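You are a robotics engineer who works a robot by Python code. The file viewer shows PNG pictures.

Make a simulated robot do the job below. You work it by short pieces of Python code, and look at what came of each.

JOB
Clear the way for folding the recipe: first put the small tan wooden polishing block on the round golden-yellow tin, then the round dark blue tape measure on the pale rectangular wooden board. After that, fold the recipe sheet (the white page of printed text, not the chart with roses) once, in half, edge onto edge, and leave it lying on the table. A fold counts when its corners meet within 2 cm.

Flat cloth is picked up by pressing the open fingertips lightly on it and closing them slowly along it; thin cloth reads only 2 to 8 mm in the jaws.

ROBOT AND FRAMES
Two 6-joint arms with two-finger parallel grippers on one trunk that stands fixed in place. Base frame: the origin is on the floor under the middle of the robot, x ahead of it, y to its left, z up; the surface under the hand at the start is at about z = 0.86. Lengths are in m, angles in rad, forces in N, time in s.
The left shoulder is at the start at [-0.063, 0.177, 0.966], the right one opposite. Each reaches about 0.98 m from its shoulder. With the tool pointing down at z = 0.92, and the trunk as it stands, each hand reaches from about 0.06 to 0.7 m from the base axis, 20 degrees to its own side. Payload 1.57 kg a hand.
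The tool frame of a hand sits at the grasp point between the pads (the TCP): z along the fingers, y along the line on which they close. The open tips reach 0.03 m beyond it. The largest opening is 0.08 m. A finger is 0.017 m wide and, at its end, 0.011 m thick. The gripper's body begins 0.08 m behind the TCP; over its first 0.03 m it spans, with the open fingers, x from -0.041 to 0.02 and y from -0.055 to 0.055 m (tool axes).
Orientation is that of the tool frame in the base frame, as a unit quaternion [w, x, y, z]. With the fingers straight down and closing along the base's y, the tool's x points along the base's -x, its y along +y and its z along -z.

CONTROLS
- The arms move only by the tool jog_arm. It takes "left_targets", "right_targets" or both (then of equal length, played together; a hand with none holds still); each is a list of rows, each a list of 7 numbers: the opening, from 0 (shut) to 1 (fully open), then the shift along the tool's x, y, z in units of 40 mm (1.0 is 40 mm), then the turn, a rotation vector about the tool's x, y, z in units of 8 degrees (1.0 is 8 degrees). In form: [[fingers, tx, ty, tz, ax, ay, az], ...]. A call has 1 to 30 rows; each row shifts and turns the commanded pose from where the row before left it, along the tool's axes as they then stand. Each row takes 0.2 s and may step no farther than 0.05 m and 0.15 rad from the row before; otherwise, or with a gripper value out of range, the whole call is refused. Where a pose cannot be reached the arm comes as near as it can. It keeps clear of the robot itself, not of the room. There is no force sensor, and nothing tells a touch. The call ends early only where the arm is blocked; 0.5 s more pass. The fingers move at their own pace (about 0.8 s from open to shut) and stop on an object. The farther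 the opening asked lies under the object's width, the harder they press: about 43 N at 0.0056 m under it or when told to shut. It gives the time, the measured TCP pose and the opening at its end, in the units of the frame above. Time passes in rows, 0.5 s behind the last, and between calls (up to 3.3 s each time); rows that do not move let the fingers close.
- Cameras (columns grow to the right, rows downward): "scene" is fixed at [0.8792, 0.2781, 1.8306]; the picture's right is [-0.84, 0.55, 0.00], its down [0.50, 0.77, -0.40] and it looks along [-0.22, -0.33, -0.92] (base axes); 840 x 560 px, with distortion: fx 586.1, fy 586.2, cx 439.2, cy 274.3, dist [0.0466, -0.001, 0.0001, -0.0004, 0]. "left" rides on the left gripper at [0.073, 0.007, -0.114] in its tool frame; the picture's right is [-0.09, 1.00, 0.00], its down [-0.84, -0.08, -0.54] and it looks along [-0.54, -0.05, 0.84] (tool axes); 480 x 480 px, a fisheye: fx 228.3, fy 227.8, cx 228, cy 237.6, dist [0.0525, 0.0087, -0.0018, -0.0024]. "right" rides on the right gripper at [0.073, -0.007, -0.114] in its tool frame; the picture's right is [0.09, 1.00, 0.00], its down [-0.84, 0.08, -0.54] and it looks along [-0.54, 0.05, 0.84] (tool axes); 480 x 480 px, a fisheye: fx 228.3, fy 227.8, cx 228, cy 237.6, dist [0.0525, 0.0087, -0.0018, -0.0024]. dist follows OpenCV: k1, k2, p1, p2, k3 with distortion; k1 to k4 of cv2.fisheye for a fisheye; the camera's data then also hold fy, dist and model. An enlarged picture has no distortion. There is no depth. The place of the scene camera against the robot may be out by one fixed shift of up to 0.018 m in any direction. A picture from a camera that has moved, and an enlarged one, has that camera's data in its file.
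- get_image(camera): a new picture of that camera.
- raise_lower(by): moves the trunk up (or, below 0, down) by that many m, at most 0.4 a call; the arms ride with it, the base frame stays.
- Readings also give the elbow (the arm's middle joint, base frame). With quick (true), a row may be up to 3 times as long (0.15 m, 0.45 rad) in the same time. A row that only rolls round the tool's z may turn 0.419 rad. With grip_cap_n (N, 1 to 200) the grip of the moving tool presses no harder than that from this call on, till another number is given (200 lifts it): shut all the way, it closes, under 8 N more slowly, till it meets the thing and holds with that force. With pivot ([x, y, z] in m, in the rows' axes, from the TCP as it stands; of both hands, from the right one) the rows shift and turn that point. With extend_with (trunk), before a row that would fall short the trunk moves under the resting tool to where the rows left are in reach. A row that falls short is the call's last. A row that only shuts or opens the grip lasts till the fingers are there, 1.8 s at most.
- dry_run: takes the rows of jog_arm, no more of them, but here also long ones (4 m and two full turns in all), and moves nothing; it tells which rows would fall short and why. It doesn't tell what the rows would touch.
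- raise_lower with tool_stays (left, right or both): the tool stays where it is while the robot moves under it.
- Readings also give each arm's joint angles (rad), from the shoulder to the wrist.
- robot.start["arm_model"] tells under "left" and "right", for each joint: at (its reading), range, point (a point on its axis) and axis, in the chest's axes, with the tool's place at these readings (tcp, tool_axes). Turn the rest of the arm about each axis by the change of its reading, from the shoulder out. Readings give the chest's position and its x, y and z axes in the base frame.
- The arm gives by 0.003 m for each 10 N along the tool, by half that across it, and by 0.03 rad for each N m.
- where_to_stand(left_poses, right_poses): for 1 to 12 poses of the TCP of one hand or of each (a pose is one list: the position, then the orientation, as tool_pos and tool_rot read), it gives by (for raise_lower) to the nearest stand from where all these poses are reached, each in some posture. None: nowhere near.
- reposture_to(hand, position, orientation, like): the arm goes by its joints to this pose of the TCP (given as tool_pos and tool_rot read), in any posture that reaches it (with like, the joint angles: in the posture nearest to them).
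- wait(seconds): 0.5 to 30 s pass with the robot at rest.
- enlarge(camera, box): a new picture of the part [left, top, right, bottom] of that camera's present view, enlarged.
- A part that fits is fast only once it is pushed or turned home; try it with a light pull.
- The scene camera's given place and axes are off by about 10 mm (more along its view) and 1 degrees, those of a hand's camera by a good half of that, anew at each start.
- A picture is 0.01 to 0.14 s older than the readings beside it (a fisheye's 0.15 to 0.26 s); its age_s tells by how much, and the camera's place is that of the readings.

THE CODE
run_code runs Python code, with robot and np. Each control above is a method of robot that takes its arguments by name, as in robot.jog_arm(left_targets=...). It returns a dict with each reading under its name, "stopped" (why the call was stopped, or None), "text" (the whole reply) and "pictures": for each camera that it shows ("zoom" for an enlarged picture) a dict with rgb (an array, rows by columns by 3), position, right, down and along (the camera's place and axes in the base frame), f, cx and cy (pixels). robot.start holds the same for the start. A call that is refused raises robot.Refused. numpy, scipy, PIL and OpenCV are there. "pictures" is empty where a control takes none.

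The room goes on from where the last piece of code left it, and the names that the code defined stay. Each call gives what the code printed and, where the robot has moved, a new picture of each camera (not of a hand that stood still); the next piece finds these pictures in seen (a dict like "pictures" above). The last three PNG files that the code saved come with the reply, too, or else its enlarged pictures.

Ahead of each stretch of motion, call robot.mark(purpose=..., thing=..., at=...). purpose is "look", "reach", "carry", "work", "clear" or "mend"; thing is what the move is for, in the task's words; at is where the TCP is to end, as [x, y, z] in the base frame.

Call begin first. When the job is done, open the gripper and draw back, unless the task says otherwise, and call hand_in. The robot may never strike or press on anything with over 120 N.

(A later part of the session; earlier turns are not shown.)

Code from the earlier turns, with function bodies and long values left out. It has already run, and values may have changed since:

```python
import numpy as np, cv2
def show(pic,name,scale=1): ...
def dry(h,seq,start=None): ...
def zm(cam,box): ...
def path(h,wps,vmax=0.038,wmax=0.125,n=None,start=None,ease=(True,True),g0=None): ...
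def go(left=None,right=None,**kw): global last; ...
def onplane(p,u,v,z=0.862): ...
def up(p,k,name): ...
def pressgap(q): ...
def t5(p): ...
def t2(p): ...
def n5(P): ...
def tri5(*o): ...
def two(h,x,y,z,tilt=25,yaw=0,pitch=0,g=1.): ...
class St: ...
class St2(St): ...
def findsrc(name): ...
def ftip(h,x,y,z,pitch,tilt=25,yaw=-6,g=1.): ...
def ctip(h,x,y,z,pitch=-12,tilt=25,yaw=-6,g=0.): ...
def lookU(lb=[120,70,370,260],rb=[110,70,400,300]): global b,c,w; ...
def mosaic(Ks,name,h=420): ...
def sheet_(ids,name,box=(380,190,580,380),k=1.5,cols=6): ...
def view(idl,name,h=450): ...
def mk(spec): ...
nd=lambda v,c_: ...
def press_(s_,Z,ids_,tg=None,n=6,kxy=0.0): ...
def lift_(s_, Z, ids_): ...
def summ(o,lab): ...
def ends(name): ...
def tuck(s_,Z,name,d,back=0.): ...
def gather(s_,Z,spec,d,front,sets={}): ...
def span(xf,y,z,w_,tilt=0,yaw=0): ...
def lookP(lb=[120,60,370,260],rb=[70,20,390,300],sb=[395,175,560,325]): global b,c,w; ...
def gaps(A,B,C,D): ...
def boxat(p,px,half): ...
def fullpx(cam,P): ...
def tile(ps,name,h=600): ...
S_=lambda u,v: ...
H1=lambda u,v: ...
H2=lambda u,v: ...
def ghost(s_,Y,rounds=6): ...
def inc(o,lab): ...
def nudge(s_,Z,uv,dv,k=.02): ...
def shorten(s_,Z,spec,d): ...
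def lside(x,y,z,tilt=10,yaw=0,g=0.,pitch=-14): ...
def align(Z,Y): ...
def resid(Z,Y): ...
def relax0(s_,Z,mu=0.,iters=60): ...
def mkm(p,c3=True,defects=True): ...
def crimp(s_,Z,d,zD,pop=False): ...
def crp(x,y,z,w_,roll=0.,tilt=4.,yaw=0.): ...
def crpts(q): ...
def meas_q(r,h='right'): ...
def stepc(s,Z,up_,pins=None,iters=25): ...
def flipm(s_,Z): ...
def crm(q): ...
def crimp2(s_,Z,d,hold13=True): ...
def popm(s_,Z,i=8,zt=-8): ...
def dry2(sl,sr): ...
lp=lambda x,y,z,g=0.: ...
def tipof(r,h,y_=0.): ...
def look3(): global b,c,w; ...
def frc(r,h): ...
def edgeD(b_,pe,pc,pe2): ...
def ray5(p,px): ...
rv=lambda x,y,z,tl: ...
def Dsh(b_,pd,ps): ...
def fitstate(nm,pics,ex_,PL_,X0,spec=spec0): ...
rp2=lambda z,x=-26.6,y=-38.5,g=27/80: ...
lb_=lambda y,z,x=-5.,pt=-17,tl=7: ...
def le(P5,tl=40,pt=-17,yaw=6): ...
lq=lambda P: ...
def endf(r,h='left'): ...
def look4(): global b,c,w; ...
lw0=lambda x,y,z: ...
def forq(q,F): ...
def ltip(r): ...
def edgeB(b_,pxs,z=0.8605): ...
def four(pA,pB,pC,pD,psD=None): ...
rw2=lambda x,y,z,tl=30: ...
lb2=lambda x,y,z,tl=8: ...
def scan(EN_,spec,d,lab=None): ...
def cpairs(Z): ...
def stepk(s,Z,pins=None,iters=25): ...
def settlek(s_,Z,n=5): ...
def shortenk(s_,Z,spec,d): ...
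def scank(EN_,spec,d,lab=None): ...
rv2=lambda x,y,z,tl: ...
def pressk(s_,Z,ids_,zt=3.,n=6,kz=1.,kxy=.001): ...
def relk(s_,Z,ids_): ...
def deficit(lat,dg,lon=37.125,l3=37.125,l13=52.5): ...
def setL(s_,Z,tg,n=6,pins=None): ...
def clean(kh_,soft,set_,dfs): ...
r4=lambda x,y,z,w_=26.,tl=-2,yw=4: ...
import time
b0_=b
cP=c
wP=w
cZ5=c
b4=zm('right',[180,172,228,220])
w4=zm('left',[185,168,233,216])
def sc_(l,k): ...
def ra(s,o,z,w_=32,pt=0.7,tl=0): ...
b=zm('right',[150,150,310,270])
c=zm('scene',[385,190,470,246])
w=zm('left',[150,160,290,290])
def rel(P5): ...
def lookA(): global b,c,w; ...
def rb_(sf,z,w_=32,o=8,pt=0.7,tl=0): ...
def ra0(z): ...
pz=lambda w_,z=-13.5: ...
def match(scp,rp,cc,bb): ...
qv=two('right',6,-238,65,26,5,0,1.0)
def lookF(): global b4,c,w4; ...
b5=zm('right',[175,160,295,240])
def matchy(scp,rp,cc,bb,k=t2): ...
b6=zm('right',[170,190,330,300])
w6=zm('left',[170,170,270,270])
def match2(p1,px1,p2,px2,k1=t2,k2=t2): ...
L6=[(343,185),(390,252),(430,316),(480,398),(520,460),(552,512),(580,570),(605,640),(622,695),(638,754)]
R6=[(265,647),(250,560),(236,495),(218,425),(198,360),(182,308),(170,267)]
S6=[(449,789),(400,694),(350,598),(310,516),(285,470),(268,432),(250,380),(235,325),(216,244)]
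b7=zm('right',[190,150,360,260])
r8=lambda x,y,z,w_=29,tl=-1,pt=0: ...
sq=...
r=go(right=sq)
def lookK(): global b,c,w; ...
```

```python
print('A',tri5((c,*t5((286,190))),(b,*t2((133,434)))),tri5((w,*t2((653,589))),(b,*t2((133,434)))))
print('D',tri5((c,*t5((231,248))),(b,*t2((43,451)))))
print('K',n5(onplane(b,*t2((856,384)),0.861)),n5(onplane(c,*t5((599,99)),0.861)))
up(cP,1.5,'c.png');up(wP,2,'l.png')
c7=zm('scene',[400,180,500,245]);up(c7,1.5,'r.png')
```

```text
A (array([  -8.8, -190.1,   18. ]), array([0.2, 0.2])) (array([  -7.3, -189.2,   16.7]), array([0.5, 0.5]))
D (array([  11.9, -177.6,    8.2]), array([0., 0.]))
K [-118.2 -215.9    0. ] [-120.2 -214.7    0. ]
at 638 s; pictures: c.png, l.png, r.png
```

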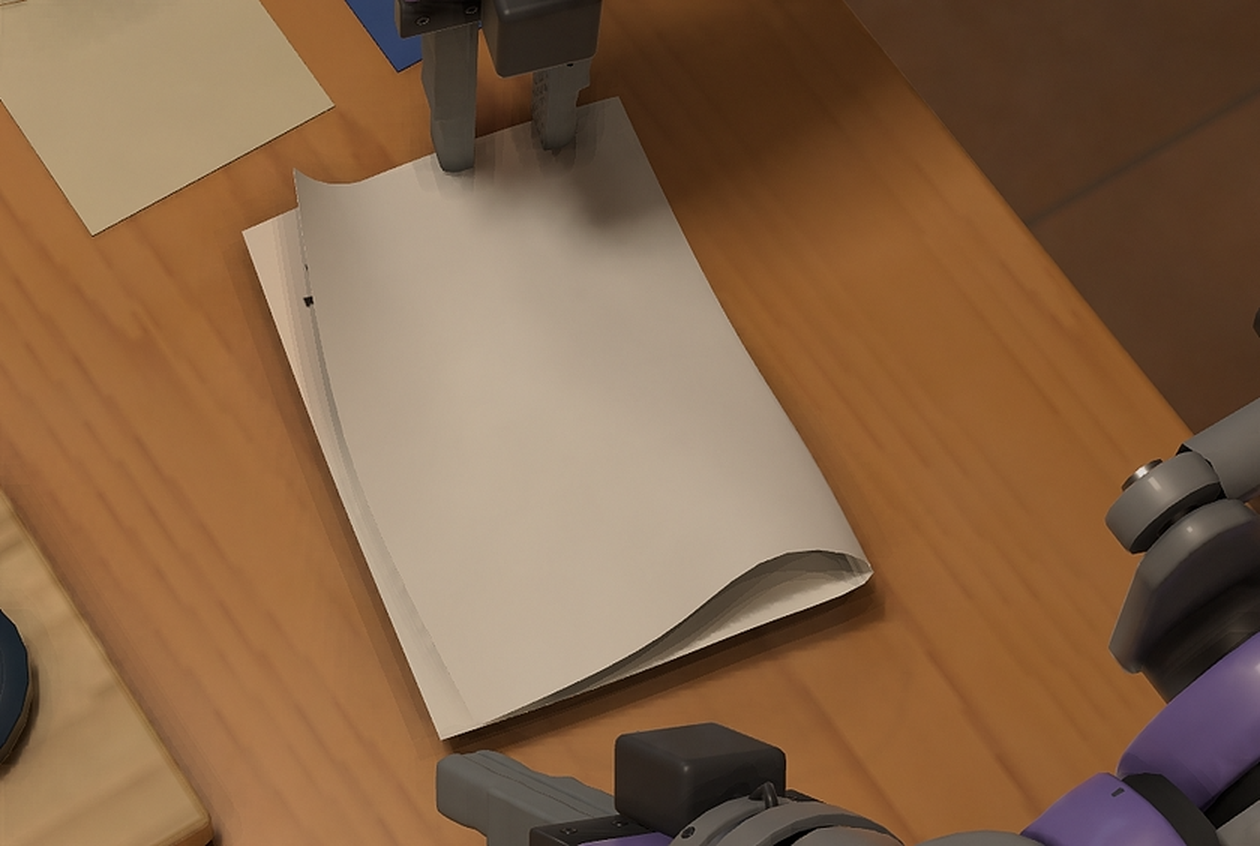

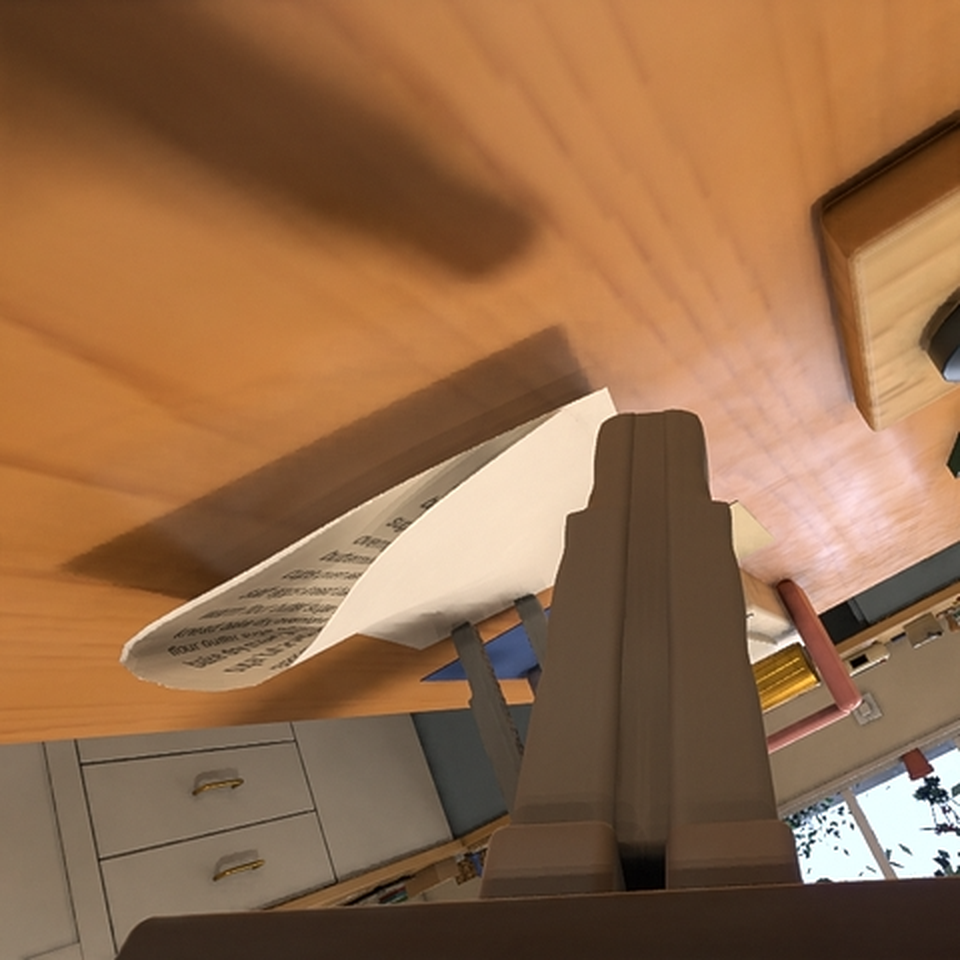

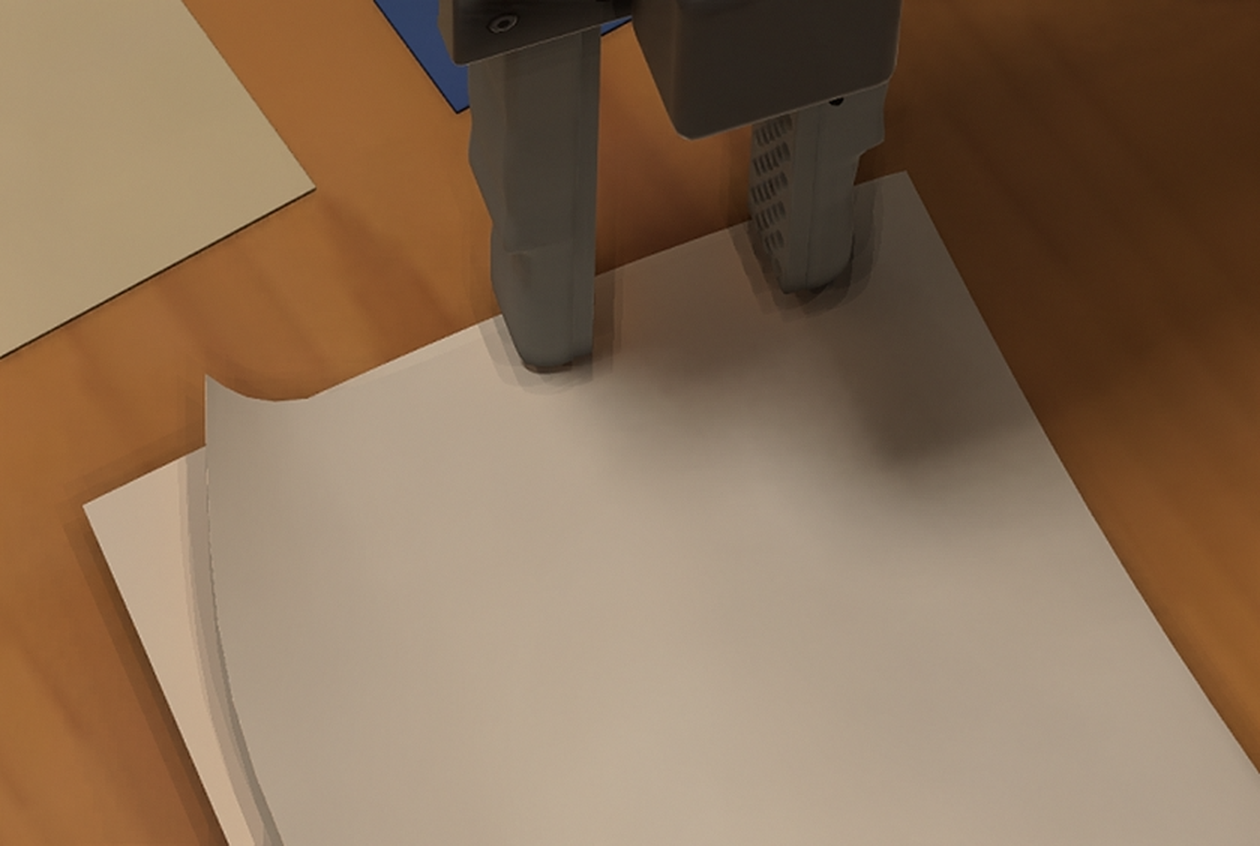

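```python
sq=path('right',[r8(-78.5,-212.5,1),r8(-76,-211.5,10),r8(-71,-209.5,24)],n=8,ease=(True,False))
sq+=path('right',[r8(-64,-209,40),r8(-54,-211,56),two('right',-26,-222,66,12,6,0,55/80),qv],n=13,start=sq[-1][:2],g0=29/80,ease=(False,True))
print(dry('right',sq)['text'][:100])
robot.mark(purpose='clear',thing='recipe sheet',at=[float(v) for v in qv[0]])
r=go(right=sq)
rw=robot.wait(seconds=3)
lookF()
```

```text
every row is in reach
left [0.7 0.1 0.9] err mm [0.2 0.7 0. ] rot deg [-0.2  0.1  0. ] w 0.0605
right [ 0.6 -0.3  1. ] err mm [0.3 0.2 3.8] rot deg [ 0.1 -0.1 -0.1] w 0.0791
stopped: None clock 642.8 chest [-0.0923, 0.0008, 0.972]
at 646 s; pictures: scene, right, r.png, l.png, c.png
```

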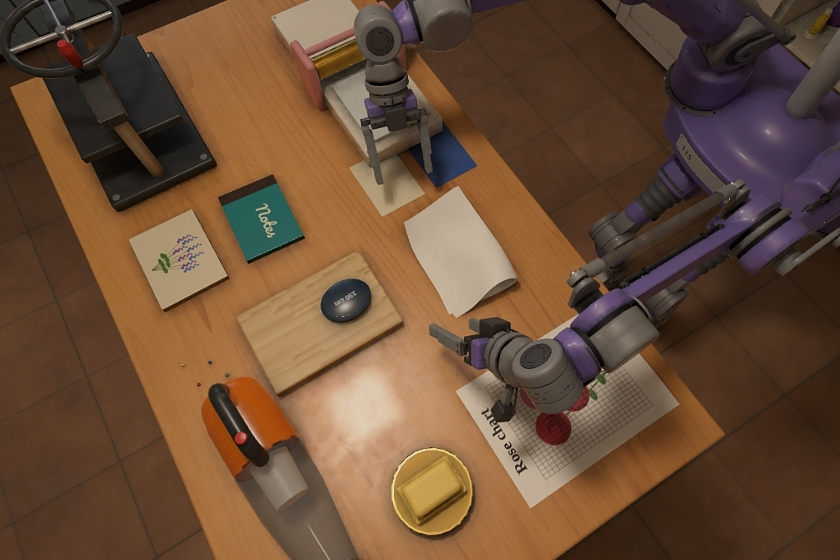

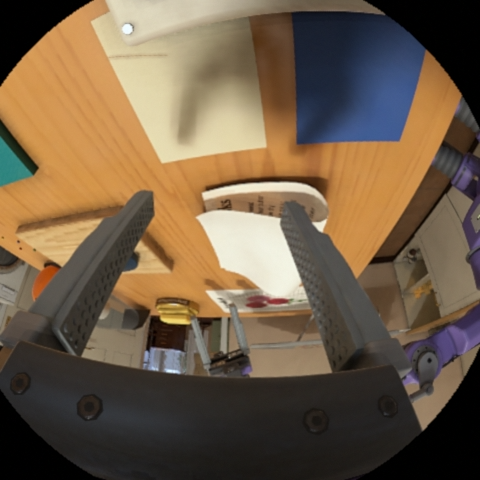

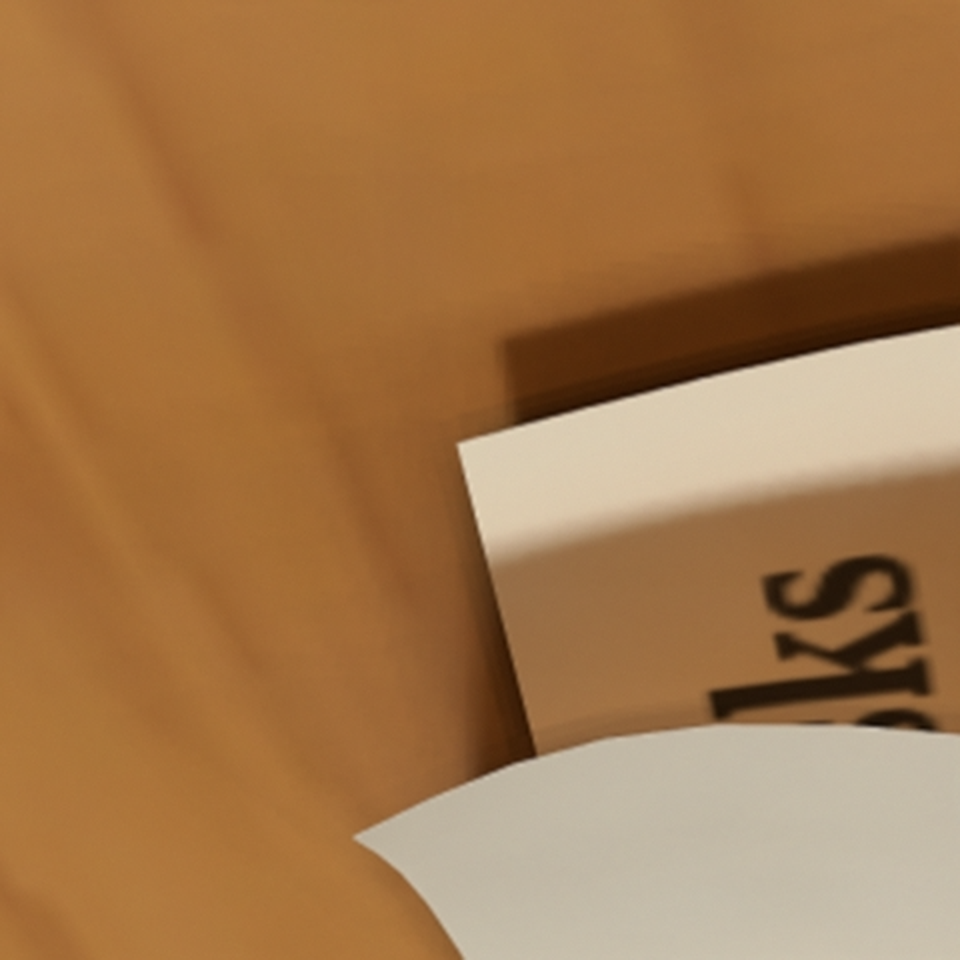

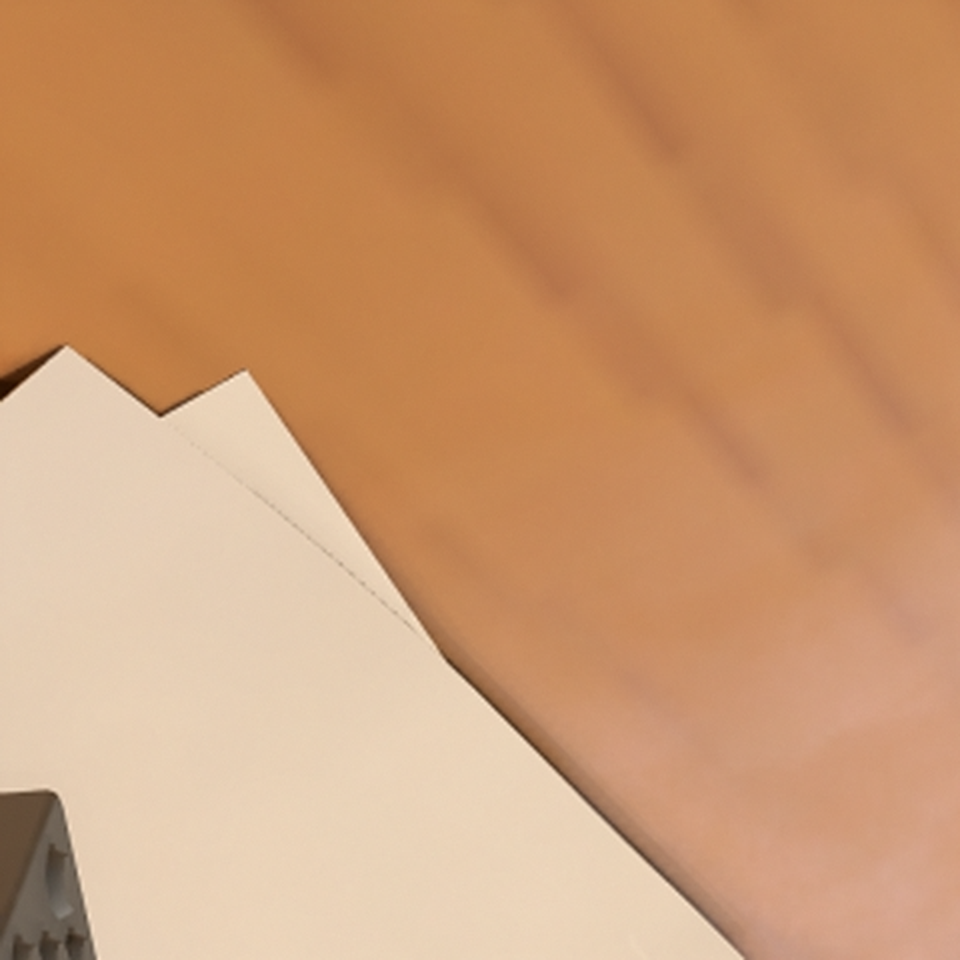

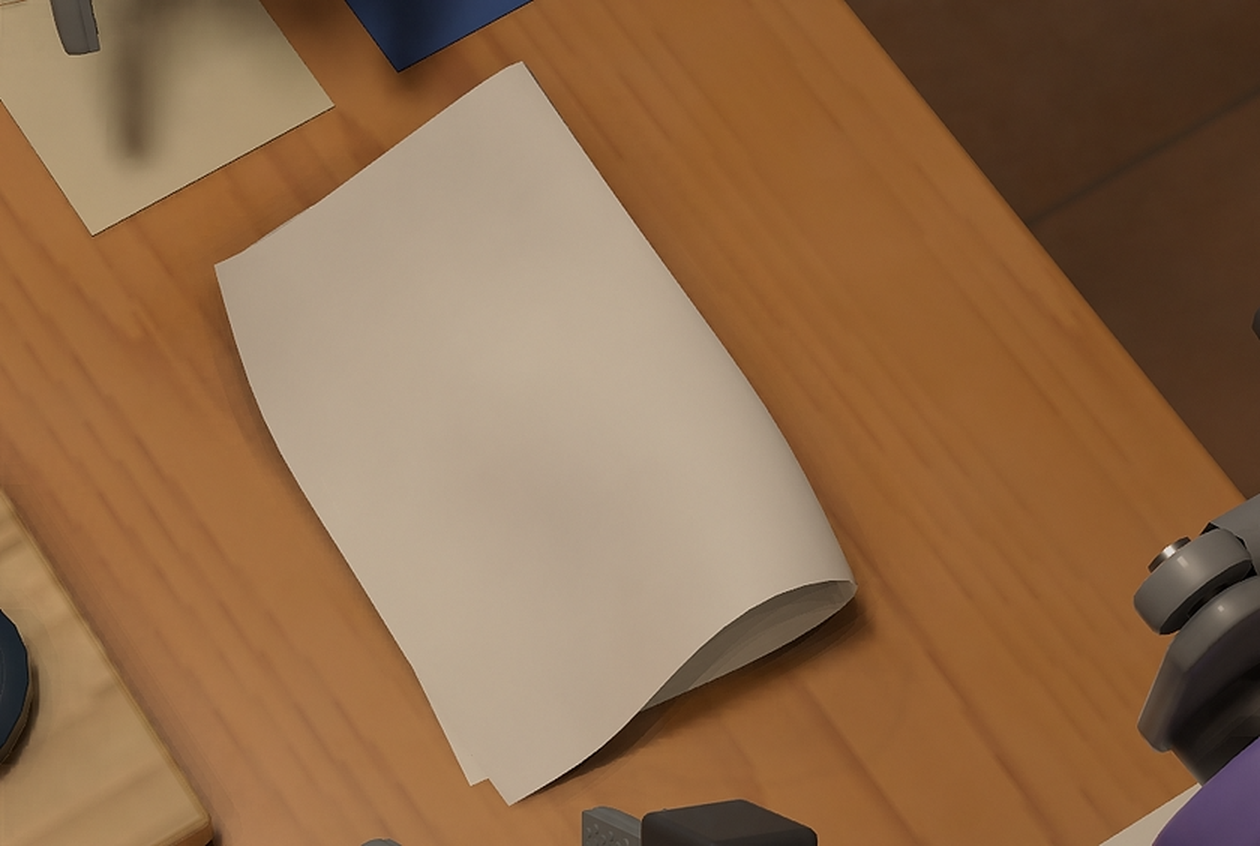

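```python
At=tri5((c,*t5((214,265))),(b4,*t2((353,837))));Ds=Dsh(b4,(457,443),(503,340));print('A',At,'D',Ds)
Bq=tri5((c,*t5((511,805))),(w4,*t2((66,345))));Cq=tri5((c,*t5((470,786))),(w4,*t2((246,370))));print('B',Bq,'C',Cq)
gaps(At[0],Bq[0],Cq[0],Ds[0])
b6=zm('right',[170,165,330,300]);up(b6,2,'r.png');w6=zm('left',[90,160,290,300]);up(w6,2,'l.png')
up(cZ5,1.5,'c.png')
```

```text
A (array([  19.9, -160. ,   30.8]), array([0.6, 0.6])) D (array([  17.1, -172.4,    9.9]), array([ 0., -0.]))
B (array([-38.5,  26.1,  -1.8]), array([1.3, 1.3])) C (array([-27.7,  17.5,  -1.8]), array([0.9, 0.9]))
B-C [-8.5 10.8 -0. ] 13.7 | A-D [ 5.5 11.4 20.9] 24.5
at 646 s; pictures: r.png, l.png, c.png
```

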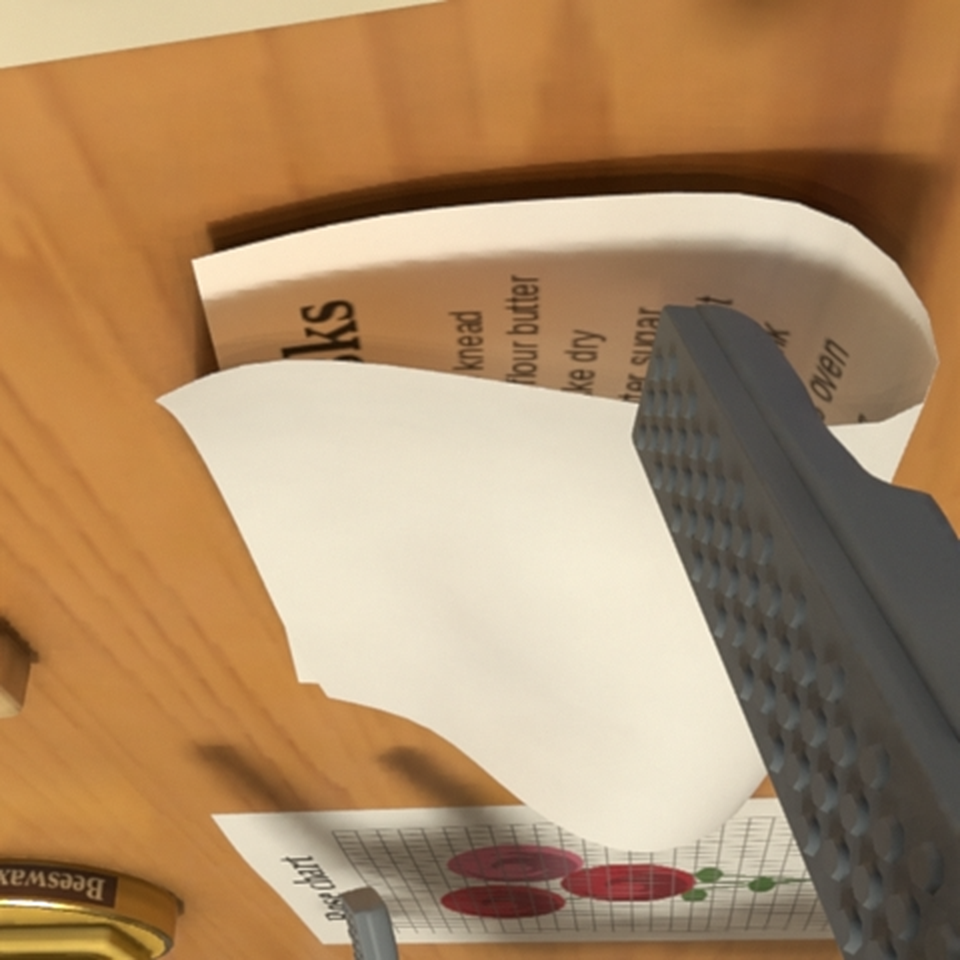

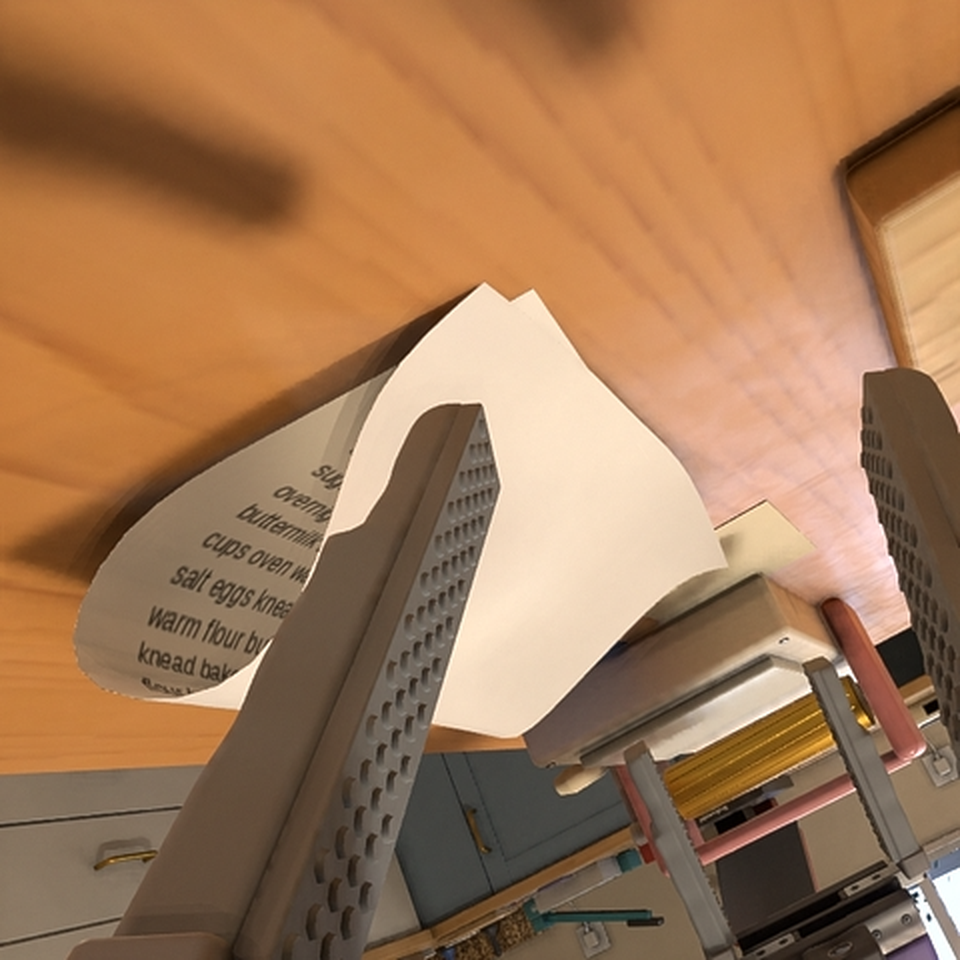

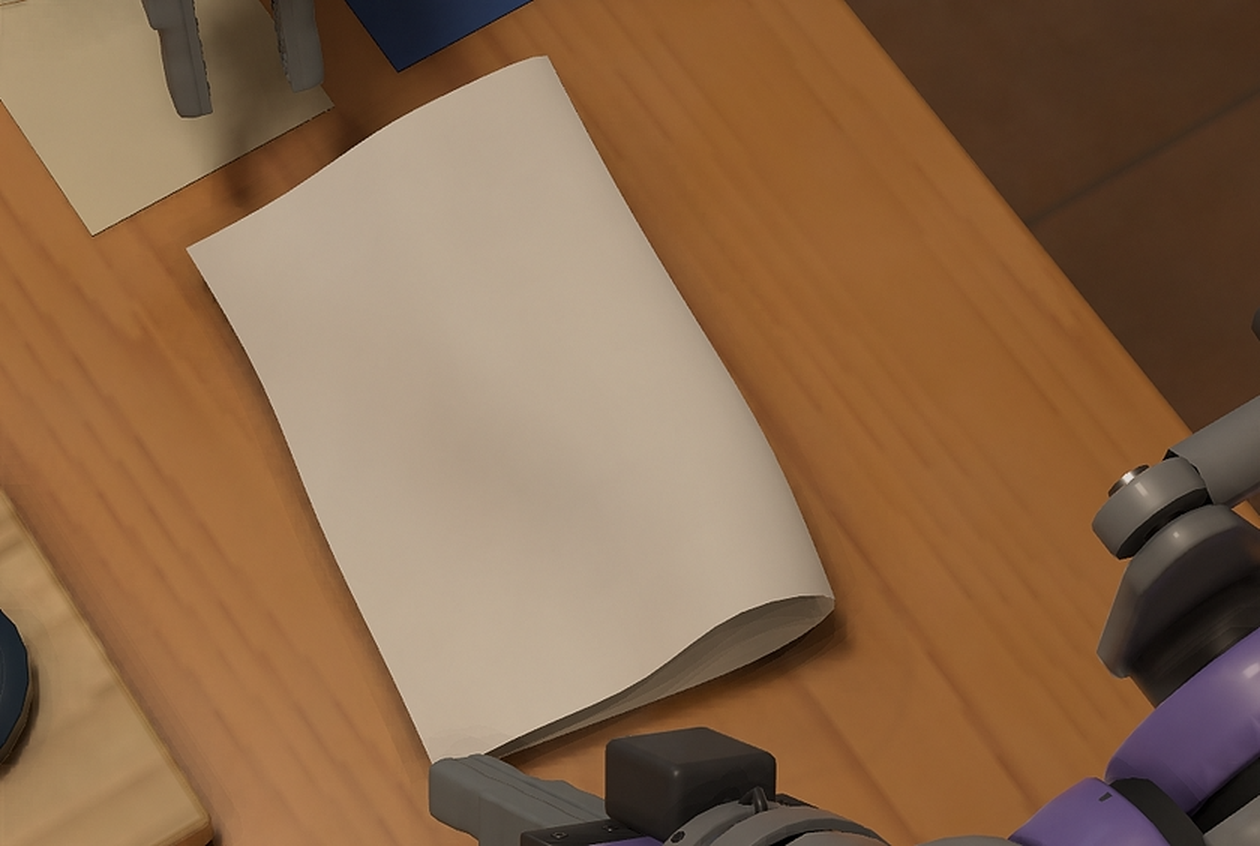

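```python
import cv2
def enh(p,name):
    x=p['rgb'].astype(float);g=cv2.GaussianBlur(x.mean(2),(0,0),2.5)
    m=(x[...,2]/(x[...,0]+1)>0.68)&(x[...,0]>120)
    v=g[m];lo,hi=np.percentile(v,1),np.percentile(v,99.5)
    y=np.clip((g-lo)/(hi-lo),0,1)
    im=cv2.applyColorMap((y*255).astype(np.uint8),cv2.COLORMAP_TURBO)[...,::-1].copy();im[~m]=(x[~m]*0.5).astype(np.uint8)
    im=im[20:560,100:600];show(cv2.resize(im,None,fx=1.7,fy=1.7),name);print(lo,hi)
cZ7=c
enh(cZ5,'z5.png');enh(cZ7,'z7.png')
```

```text
120.00165696895066 171.6387437265317
122.13761638761183 170.4478703113313
at 646 s; pictures: z5.png, z7.png
```

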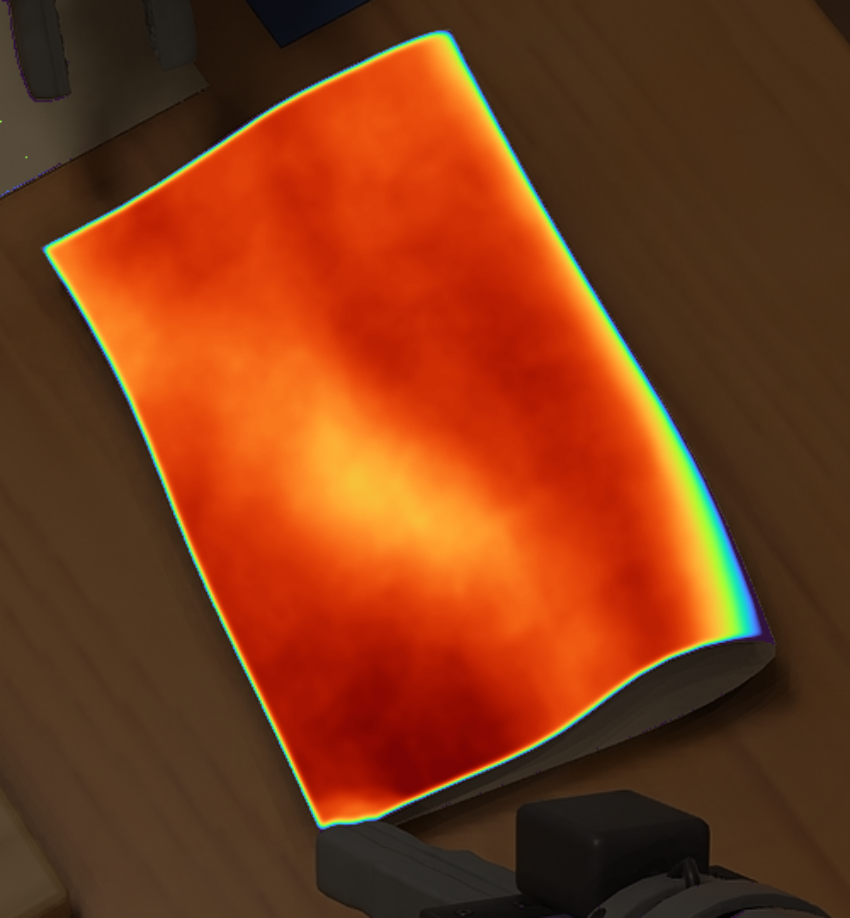

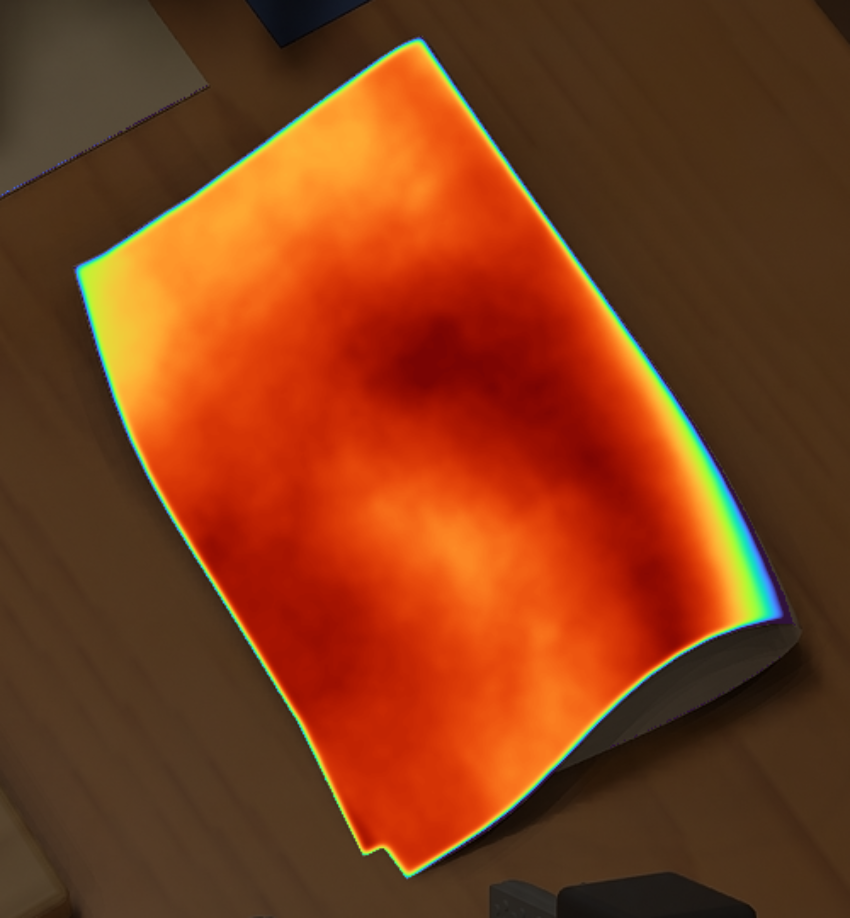

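```python
print('P2 right+scene');_=match2(b,[(133,434),(132,480),(132,520),(135,600),(145,670),(160,730),(175,775)],c7,[(206,376),(205,450),(210,560),(222,660),(240,750),(275,845)],k2=t5)
print('P2 left+right');_=match2(w,[(653,589),(657,570),(659,555),(661,525),(655,505),(640,480)],b,[(133,434),(132,480),(132,520),(135,600),(145,670),(160,730),(175,775),(200,830)])
print('P2 right edge');_=match([(206,376),(230,393),(260,400),(300,399),(360,378),(430,355),(500,333)],[(133,434),(160,426),(200,416),(240,408),(290,400),(340,396),(400,392)],c7,b)
up(b,2,'r.png');up(w,2,'l.png')
```

```text
P2 right+scene
(133, 434) [  -8.7 -190.1   17.9] 0.4
(132, 480) [  -7.2 -181.4   17.3] 0.0
(132, 520) [  -5.9 -173.    16.4] 0.0
(135, 600) [  -3.8 -154.8   14.9] 0.0
(145, 670) [  -3.1 -136.7   13.5] 0.0
(160, 730) [  -4.4 -120.8   13.5] 0.0
(175, 775) [  -6.6 -112.8   16.9] 3.4
P2 left+right
(653, 589) [  -8.3 -178.1   20. ] 0.0
(657, 570) [  -5.7 -161.8   18. ] 0.4
(659, 555) [  -2.9 -158.4   13.6] 0.6
(661, 525) [   2.1 -150.9    5. ] 0.2
(655, 505) [  -2.2 -115.1    9.5] 0.0
(640, 480) [ -7.6 -87.2   9.6] 0.0
P2 right edge
(133, 434) [  -8.7 -190.1   17.9] 0.4 206.0
(160, 426) [ -10.6 -190.2   14.4] 0.0 218.0
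(200, 416) [ -14.3 -190.5    9.4] 0.0 243.5
(240, 408) [ -18.8 -191.2    5.5] 0.0 273.5
(290, 400) [ -25.6 -192.8    2.4] 0.0 317.0
(340, 396) [ -33.4 -194.9    1.4] 0.0 366.5
(400, 392) [ -42.8 -197.2   -0. ] 0.0 425.0
len 41.82798030711531
at 646 s; pictures: r.png, l.png
```

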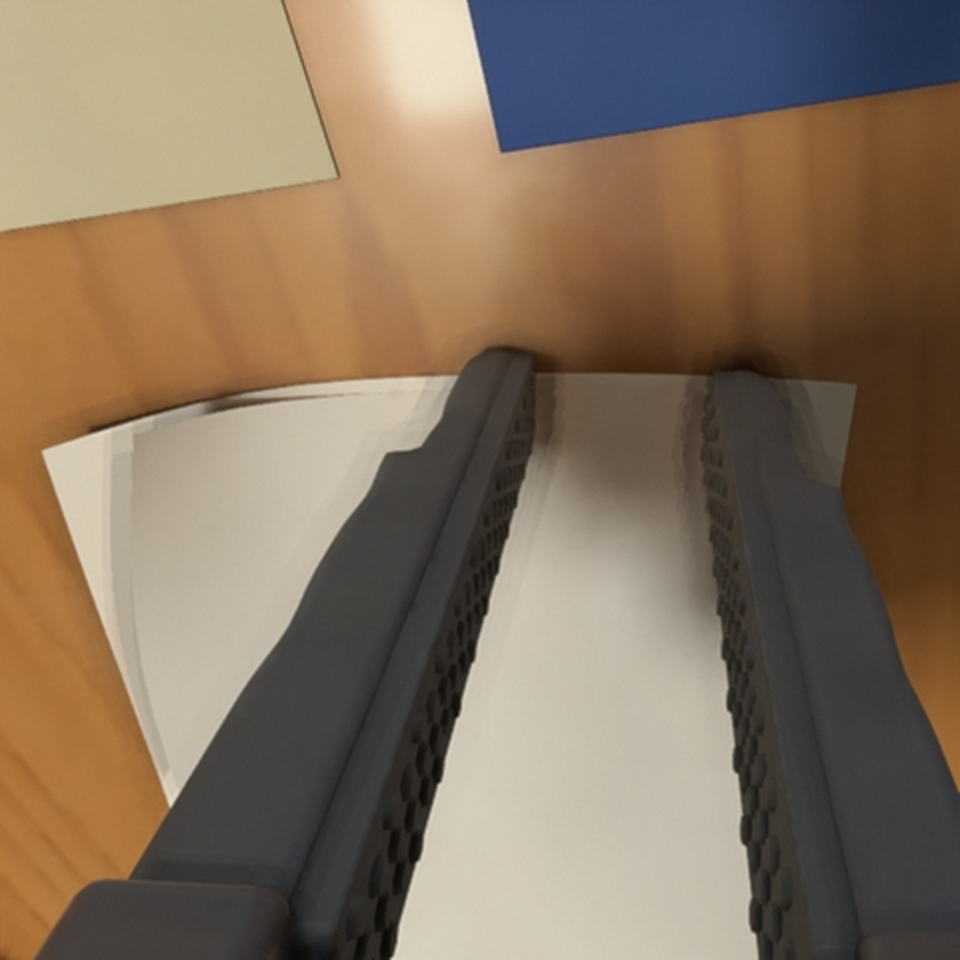

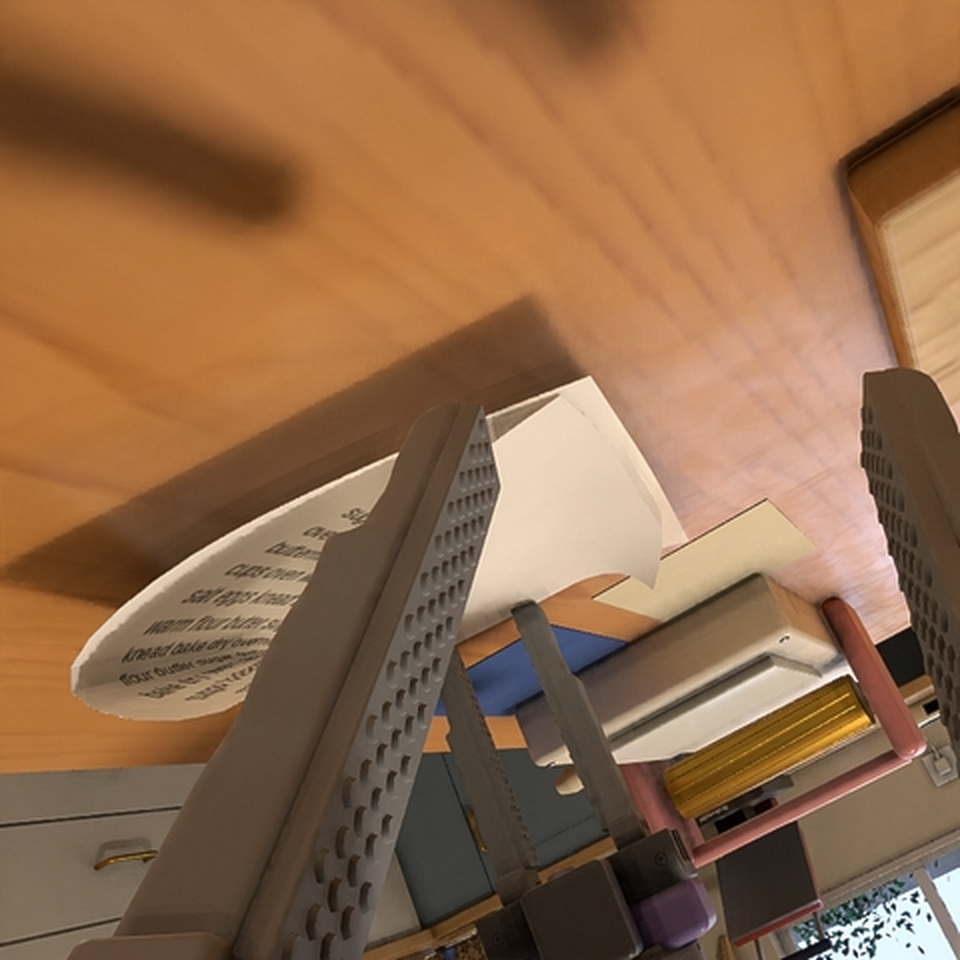

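```python
for px,ps in (((192,260),(209,222)),((400,213),(412,183)),((600,197),(606,160)),((740,193),(735,152))):
    print(px,Dsh(b6,px,ps)[0].round(1),Dsh(b6,px,ps)[1].round(1))
c5=zm('scene',[395,180,495,246]);b5=zm('right',[190,150,360,260]);up(b5,2,'r.png');up(c5,1.5,'c.png')
print('P2 lower edge',[n5(onplane(b,*t2(p),0.861)).round(1) for p in ((300,385),(440,376),(540,373),(700,374),(856,384))])
print(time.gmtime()[3:5])
```

```text
(192, 260) [  17.1 -172.8   10.2] [0. 0.]
(400, 213) [ -15.3 -188.5    8.1] [0.6 0. ]
(600, 197) [ -45.  -199.8    9.8] [0.4 0.1]
(740, 193) [ -65.2 -206.    11. ] [-0.5 -0.2]
P2 lower edge [array([ -26.4, -194.8,    0. ]), array([ -49.2, -201.6,    0. ]), array([ -65.5, -205.9,    0. ]), array([ -91.8, -211.7,    0. ]), array([-118.2, -215.9,    0. ])]
(0, 6)
at 646 s; pictures: r.png, c.png
```

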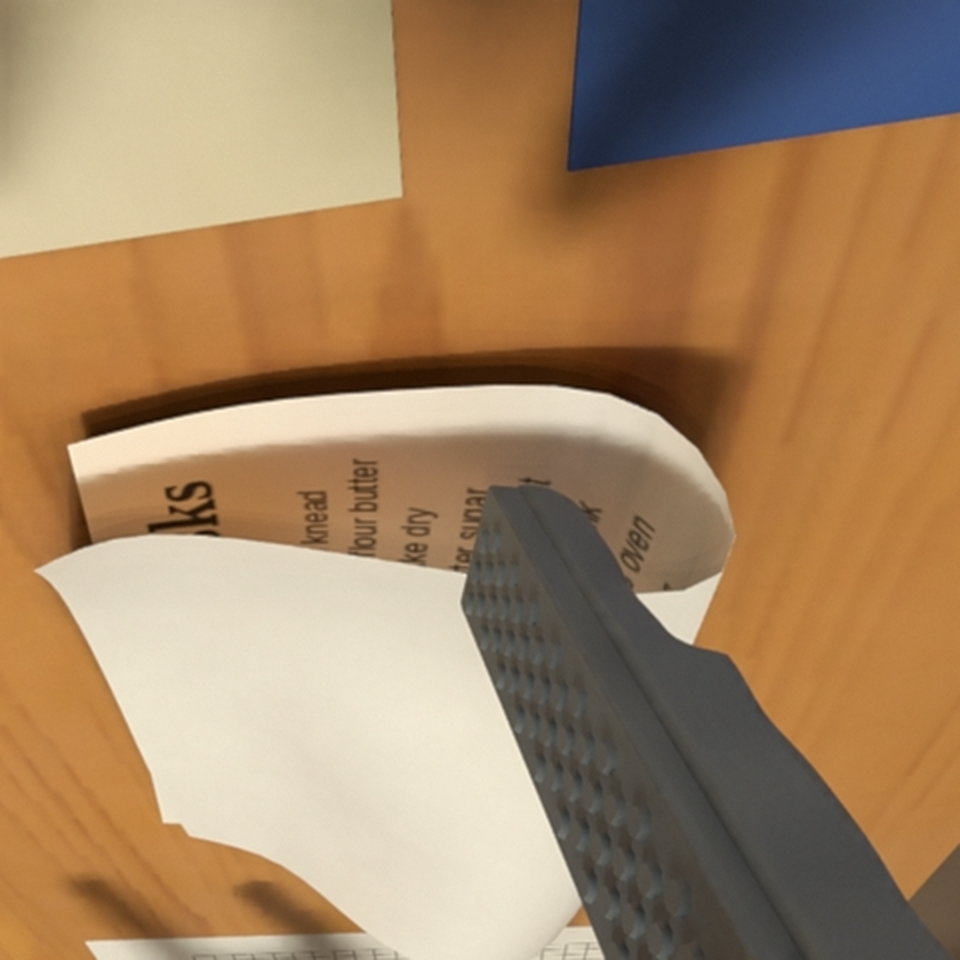

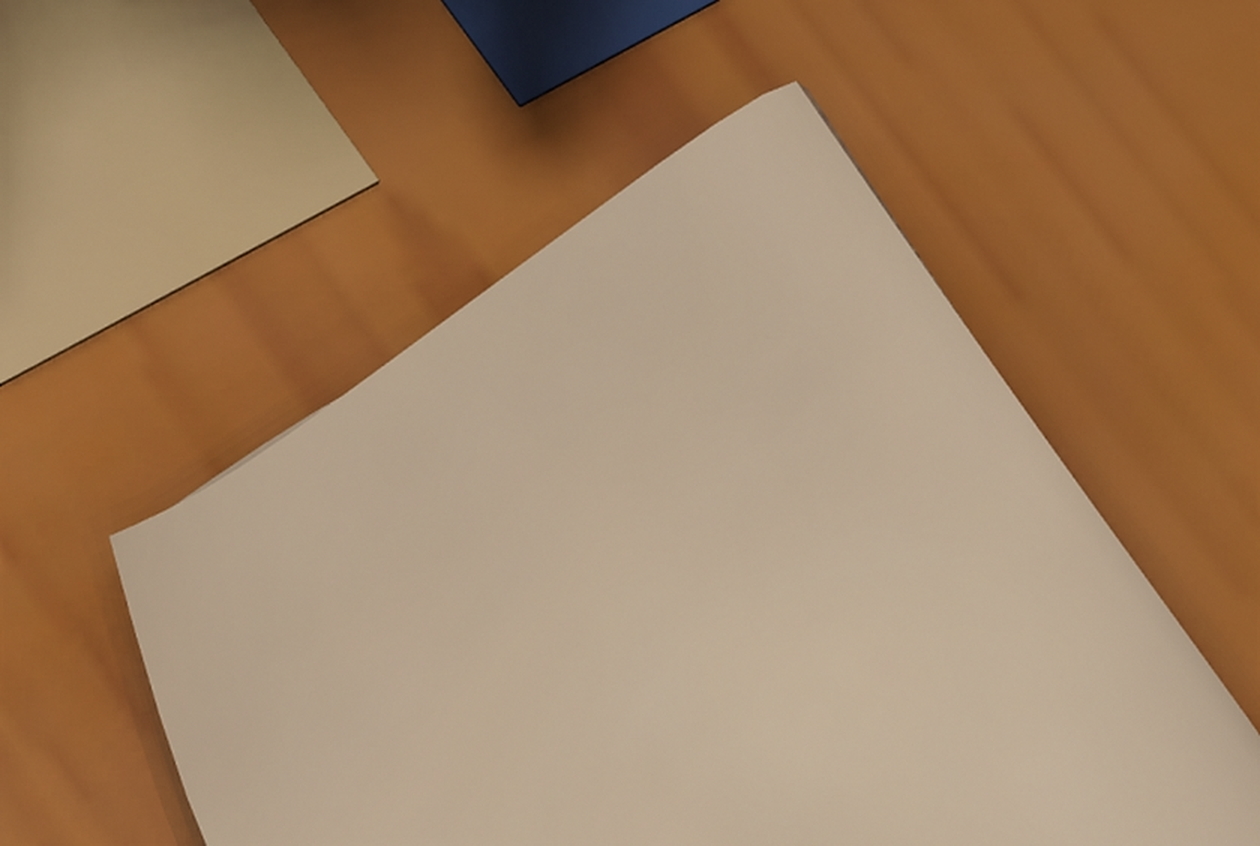

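```python
E7=match([(109,536),(175,505),(340,400),(500,279),(620,190),(720,121),(765,93),(797,81),(800,83)],[(35,571),(100,541),(180,535),(300,546),(400,563),(465,574),(640,592),(690,590),(720,575)],c5,b5)
print(np.r_[0,np.cumsum(np.linalg.norm(np.diff(E7,axis=0),axis=1))].round(1))
```

```text
(35, 571) [  19.9 -160.    30.9] 1.2 109.0
(100, 541) [   9.1 -165.7   26.2] 0.2 173.5
(180, 535) [  -5.2 -171.8   27.2] 0.0 263.5
(300, 546) [ -25.7 -179.7   32.4] 0.2 392.5
(400, 563) [ -41.9 -186.    38.3] 0.0 494.5
(465, 574) [ -51.8 -189.7   41.8] 0.2 556.0
(640, 592) [ -76.9 -199.7   48.7] 0.0 715.0
(690, 590) [ -83.8 -202.6   49.2] 0.0 757.0
(720, 575) [ -88.  -204.9   47.3] 0.0 782.5
len 121.24675097260233
[  0.   13.   28.6  51.2  69.5  80.7 108.6 116.  121.2]
at 646 s; pictures: none, as the robot has not moved
```

```python
def rk(x,y,z,w_=54,yw=12,pt=-0.6,o=6.5,tl=0):
    u=np.array([np.cos(np.radians(yw)),np.sin(np.radians(yw))]);v=np.array([u[1],-u[0]]);p=np.array([x,y])-u*w_/2+o*v
    return two('right',p[0],p[1],z,tl,yw,pt,w_/80)
sq=path('right',[rk(-35,-205,70,62,12,0,6.5,10),rk(-63,-195,59,54,16),rk(-66,-196,47,54,16)],n=11,ease=(True,False))
sq+=path('right',[rk(-76,-203,34,54,15),rk(-83,-208,22,54,14),rk(-88,-212,8,54,12.5),rk(-90.5,-213.7,0),rk(-90.5,-213.7,-4)],n=17,start=sq[-1][:2],g0=54/80,ease=(False,True))
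print(dry('right',sq)['text'][:100],min(pressgap(q) for q in sq))
for q in sq[:12]: print(n5(q[0]+q[1]@[0.0085,q[2]*.04,0.03]).round(0),n5(q[0]+q[1]@[0.0085,-q[2]*.04,0.03]).round(0))
```

```text
every row is in reach 0.11990463036487842
[ -39. -240.   66.] [  40. -233.   66.]
[ -48. -238.   67.] [  29. -230.   67.]
[ -60. -235.   68.] [  13. -225.   69.]
[ -71. -232.   69.] [  -1. -221.   69.]
[ -81. -229.   70.] [ -14. -217.   70.]
[ -89. -226.   70.] [ -26. -214.   70.]
[ -96. -223.   70.] [ -37. -210.   70.]
[-103. -220.   68.] [ -46. -206.   69.]
[-109. -216.   65.] [ -54. -202.   66.]
[-112. -216.   60.] [ -60. -201.   61.]
[-116. -217.   47.] [ -64. -202.   47.]
[-119. -219.   44.] [ -67. -204.   45.]
at 646 s; pictures: scene
```

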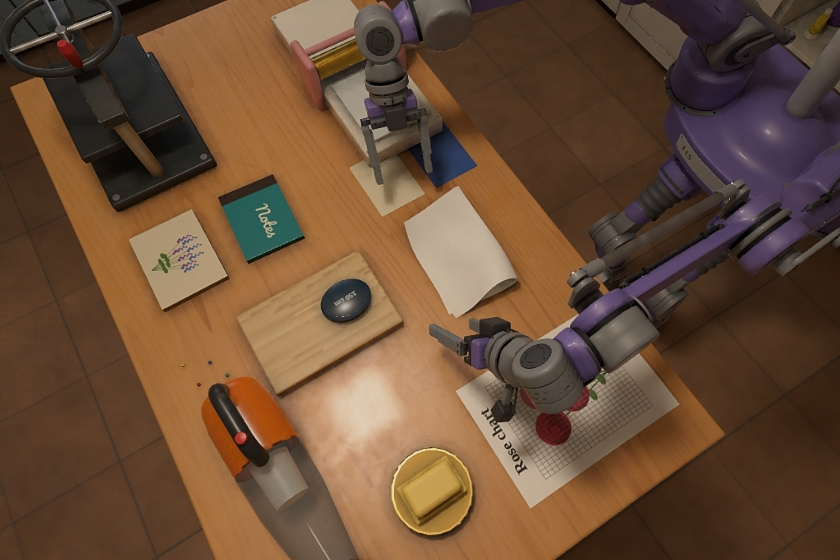

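```python
sq=path('right',[rk(-35,-205,70,62,12,0,6.5,10),rk(-63,-195,59,54,16)],n=10,ease=(True,False))
sq+=path('right',[rk(-66,-196,47,54,16),rk(-76,-203,34,54,15),rk(-83,-208,22,54,14),rk(-88,-212,8,54,12.5),rk(-90.5,-213.7,0),rk(-90.5,-213.7,-4)],n=20,start=sq[-1][:2],g0=54/80,ease=(False,True))
robot.mark(purpose='mend',thing='recipe sheet',at=[float(v) for v in sq[-1][0]])
r=go(right=sq);print(frc(r,'right'),tipof(r,'right'),meas_q(r,'right')[2]*80)
def lookT():
    global b,c,w
    b=zm('right',[130,160,310,270]);up(b,2,'r.png');c=zm('scene',[395,175,560,325]);up(c,1.5,'c.png');w=zm('left',[90,160,290,300]);up(w,2,'l.png')
lookT()
```

```text
left [0.7 0.1 0.9] err mm [0.1 0.7 0.1] rot deg [-0.2  0.1  0. ] w 0.0605
right [ 0.5 -0.2  0.9] err mm [-0.6  1.2  4.1] rot deg [ 0.3 -0.1  0.2] w 0.054
stopped: None clock 652.0 chest [-0.0924, 0.0009, 0.972]
[-6.3  6.1 13.6] [-116.5 -224.6    0.1] 53.99999999999999
at 652 s; pictures: scene, right, r.png, c.png, l.png
```

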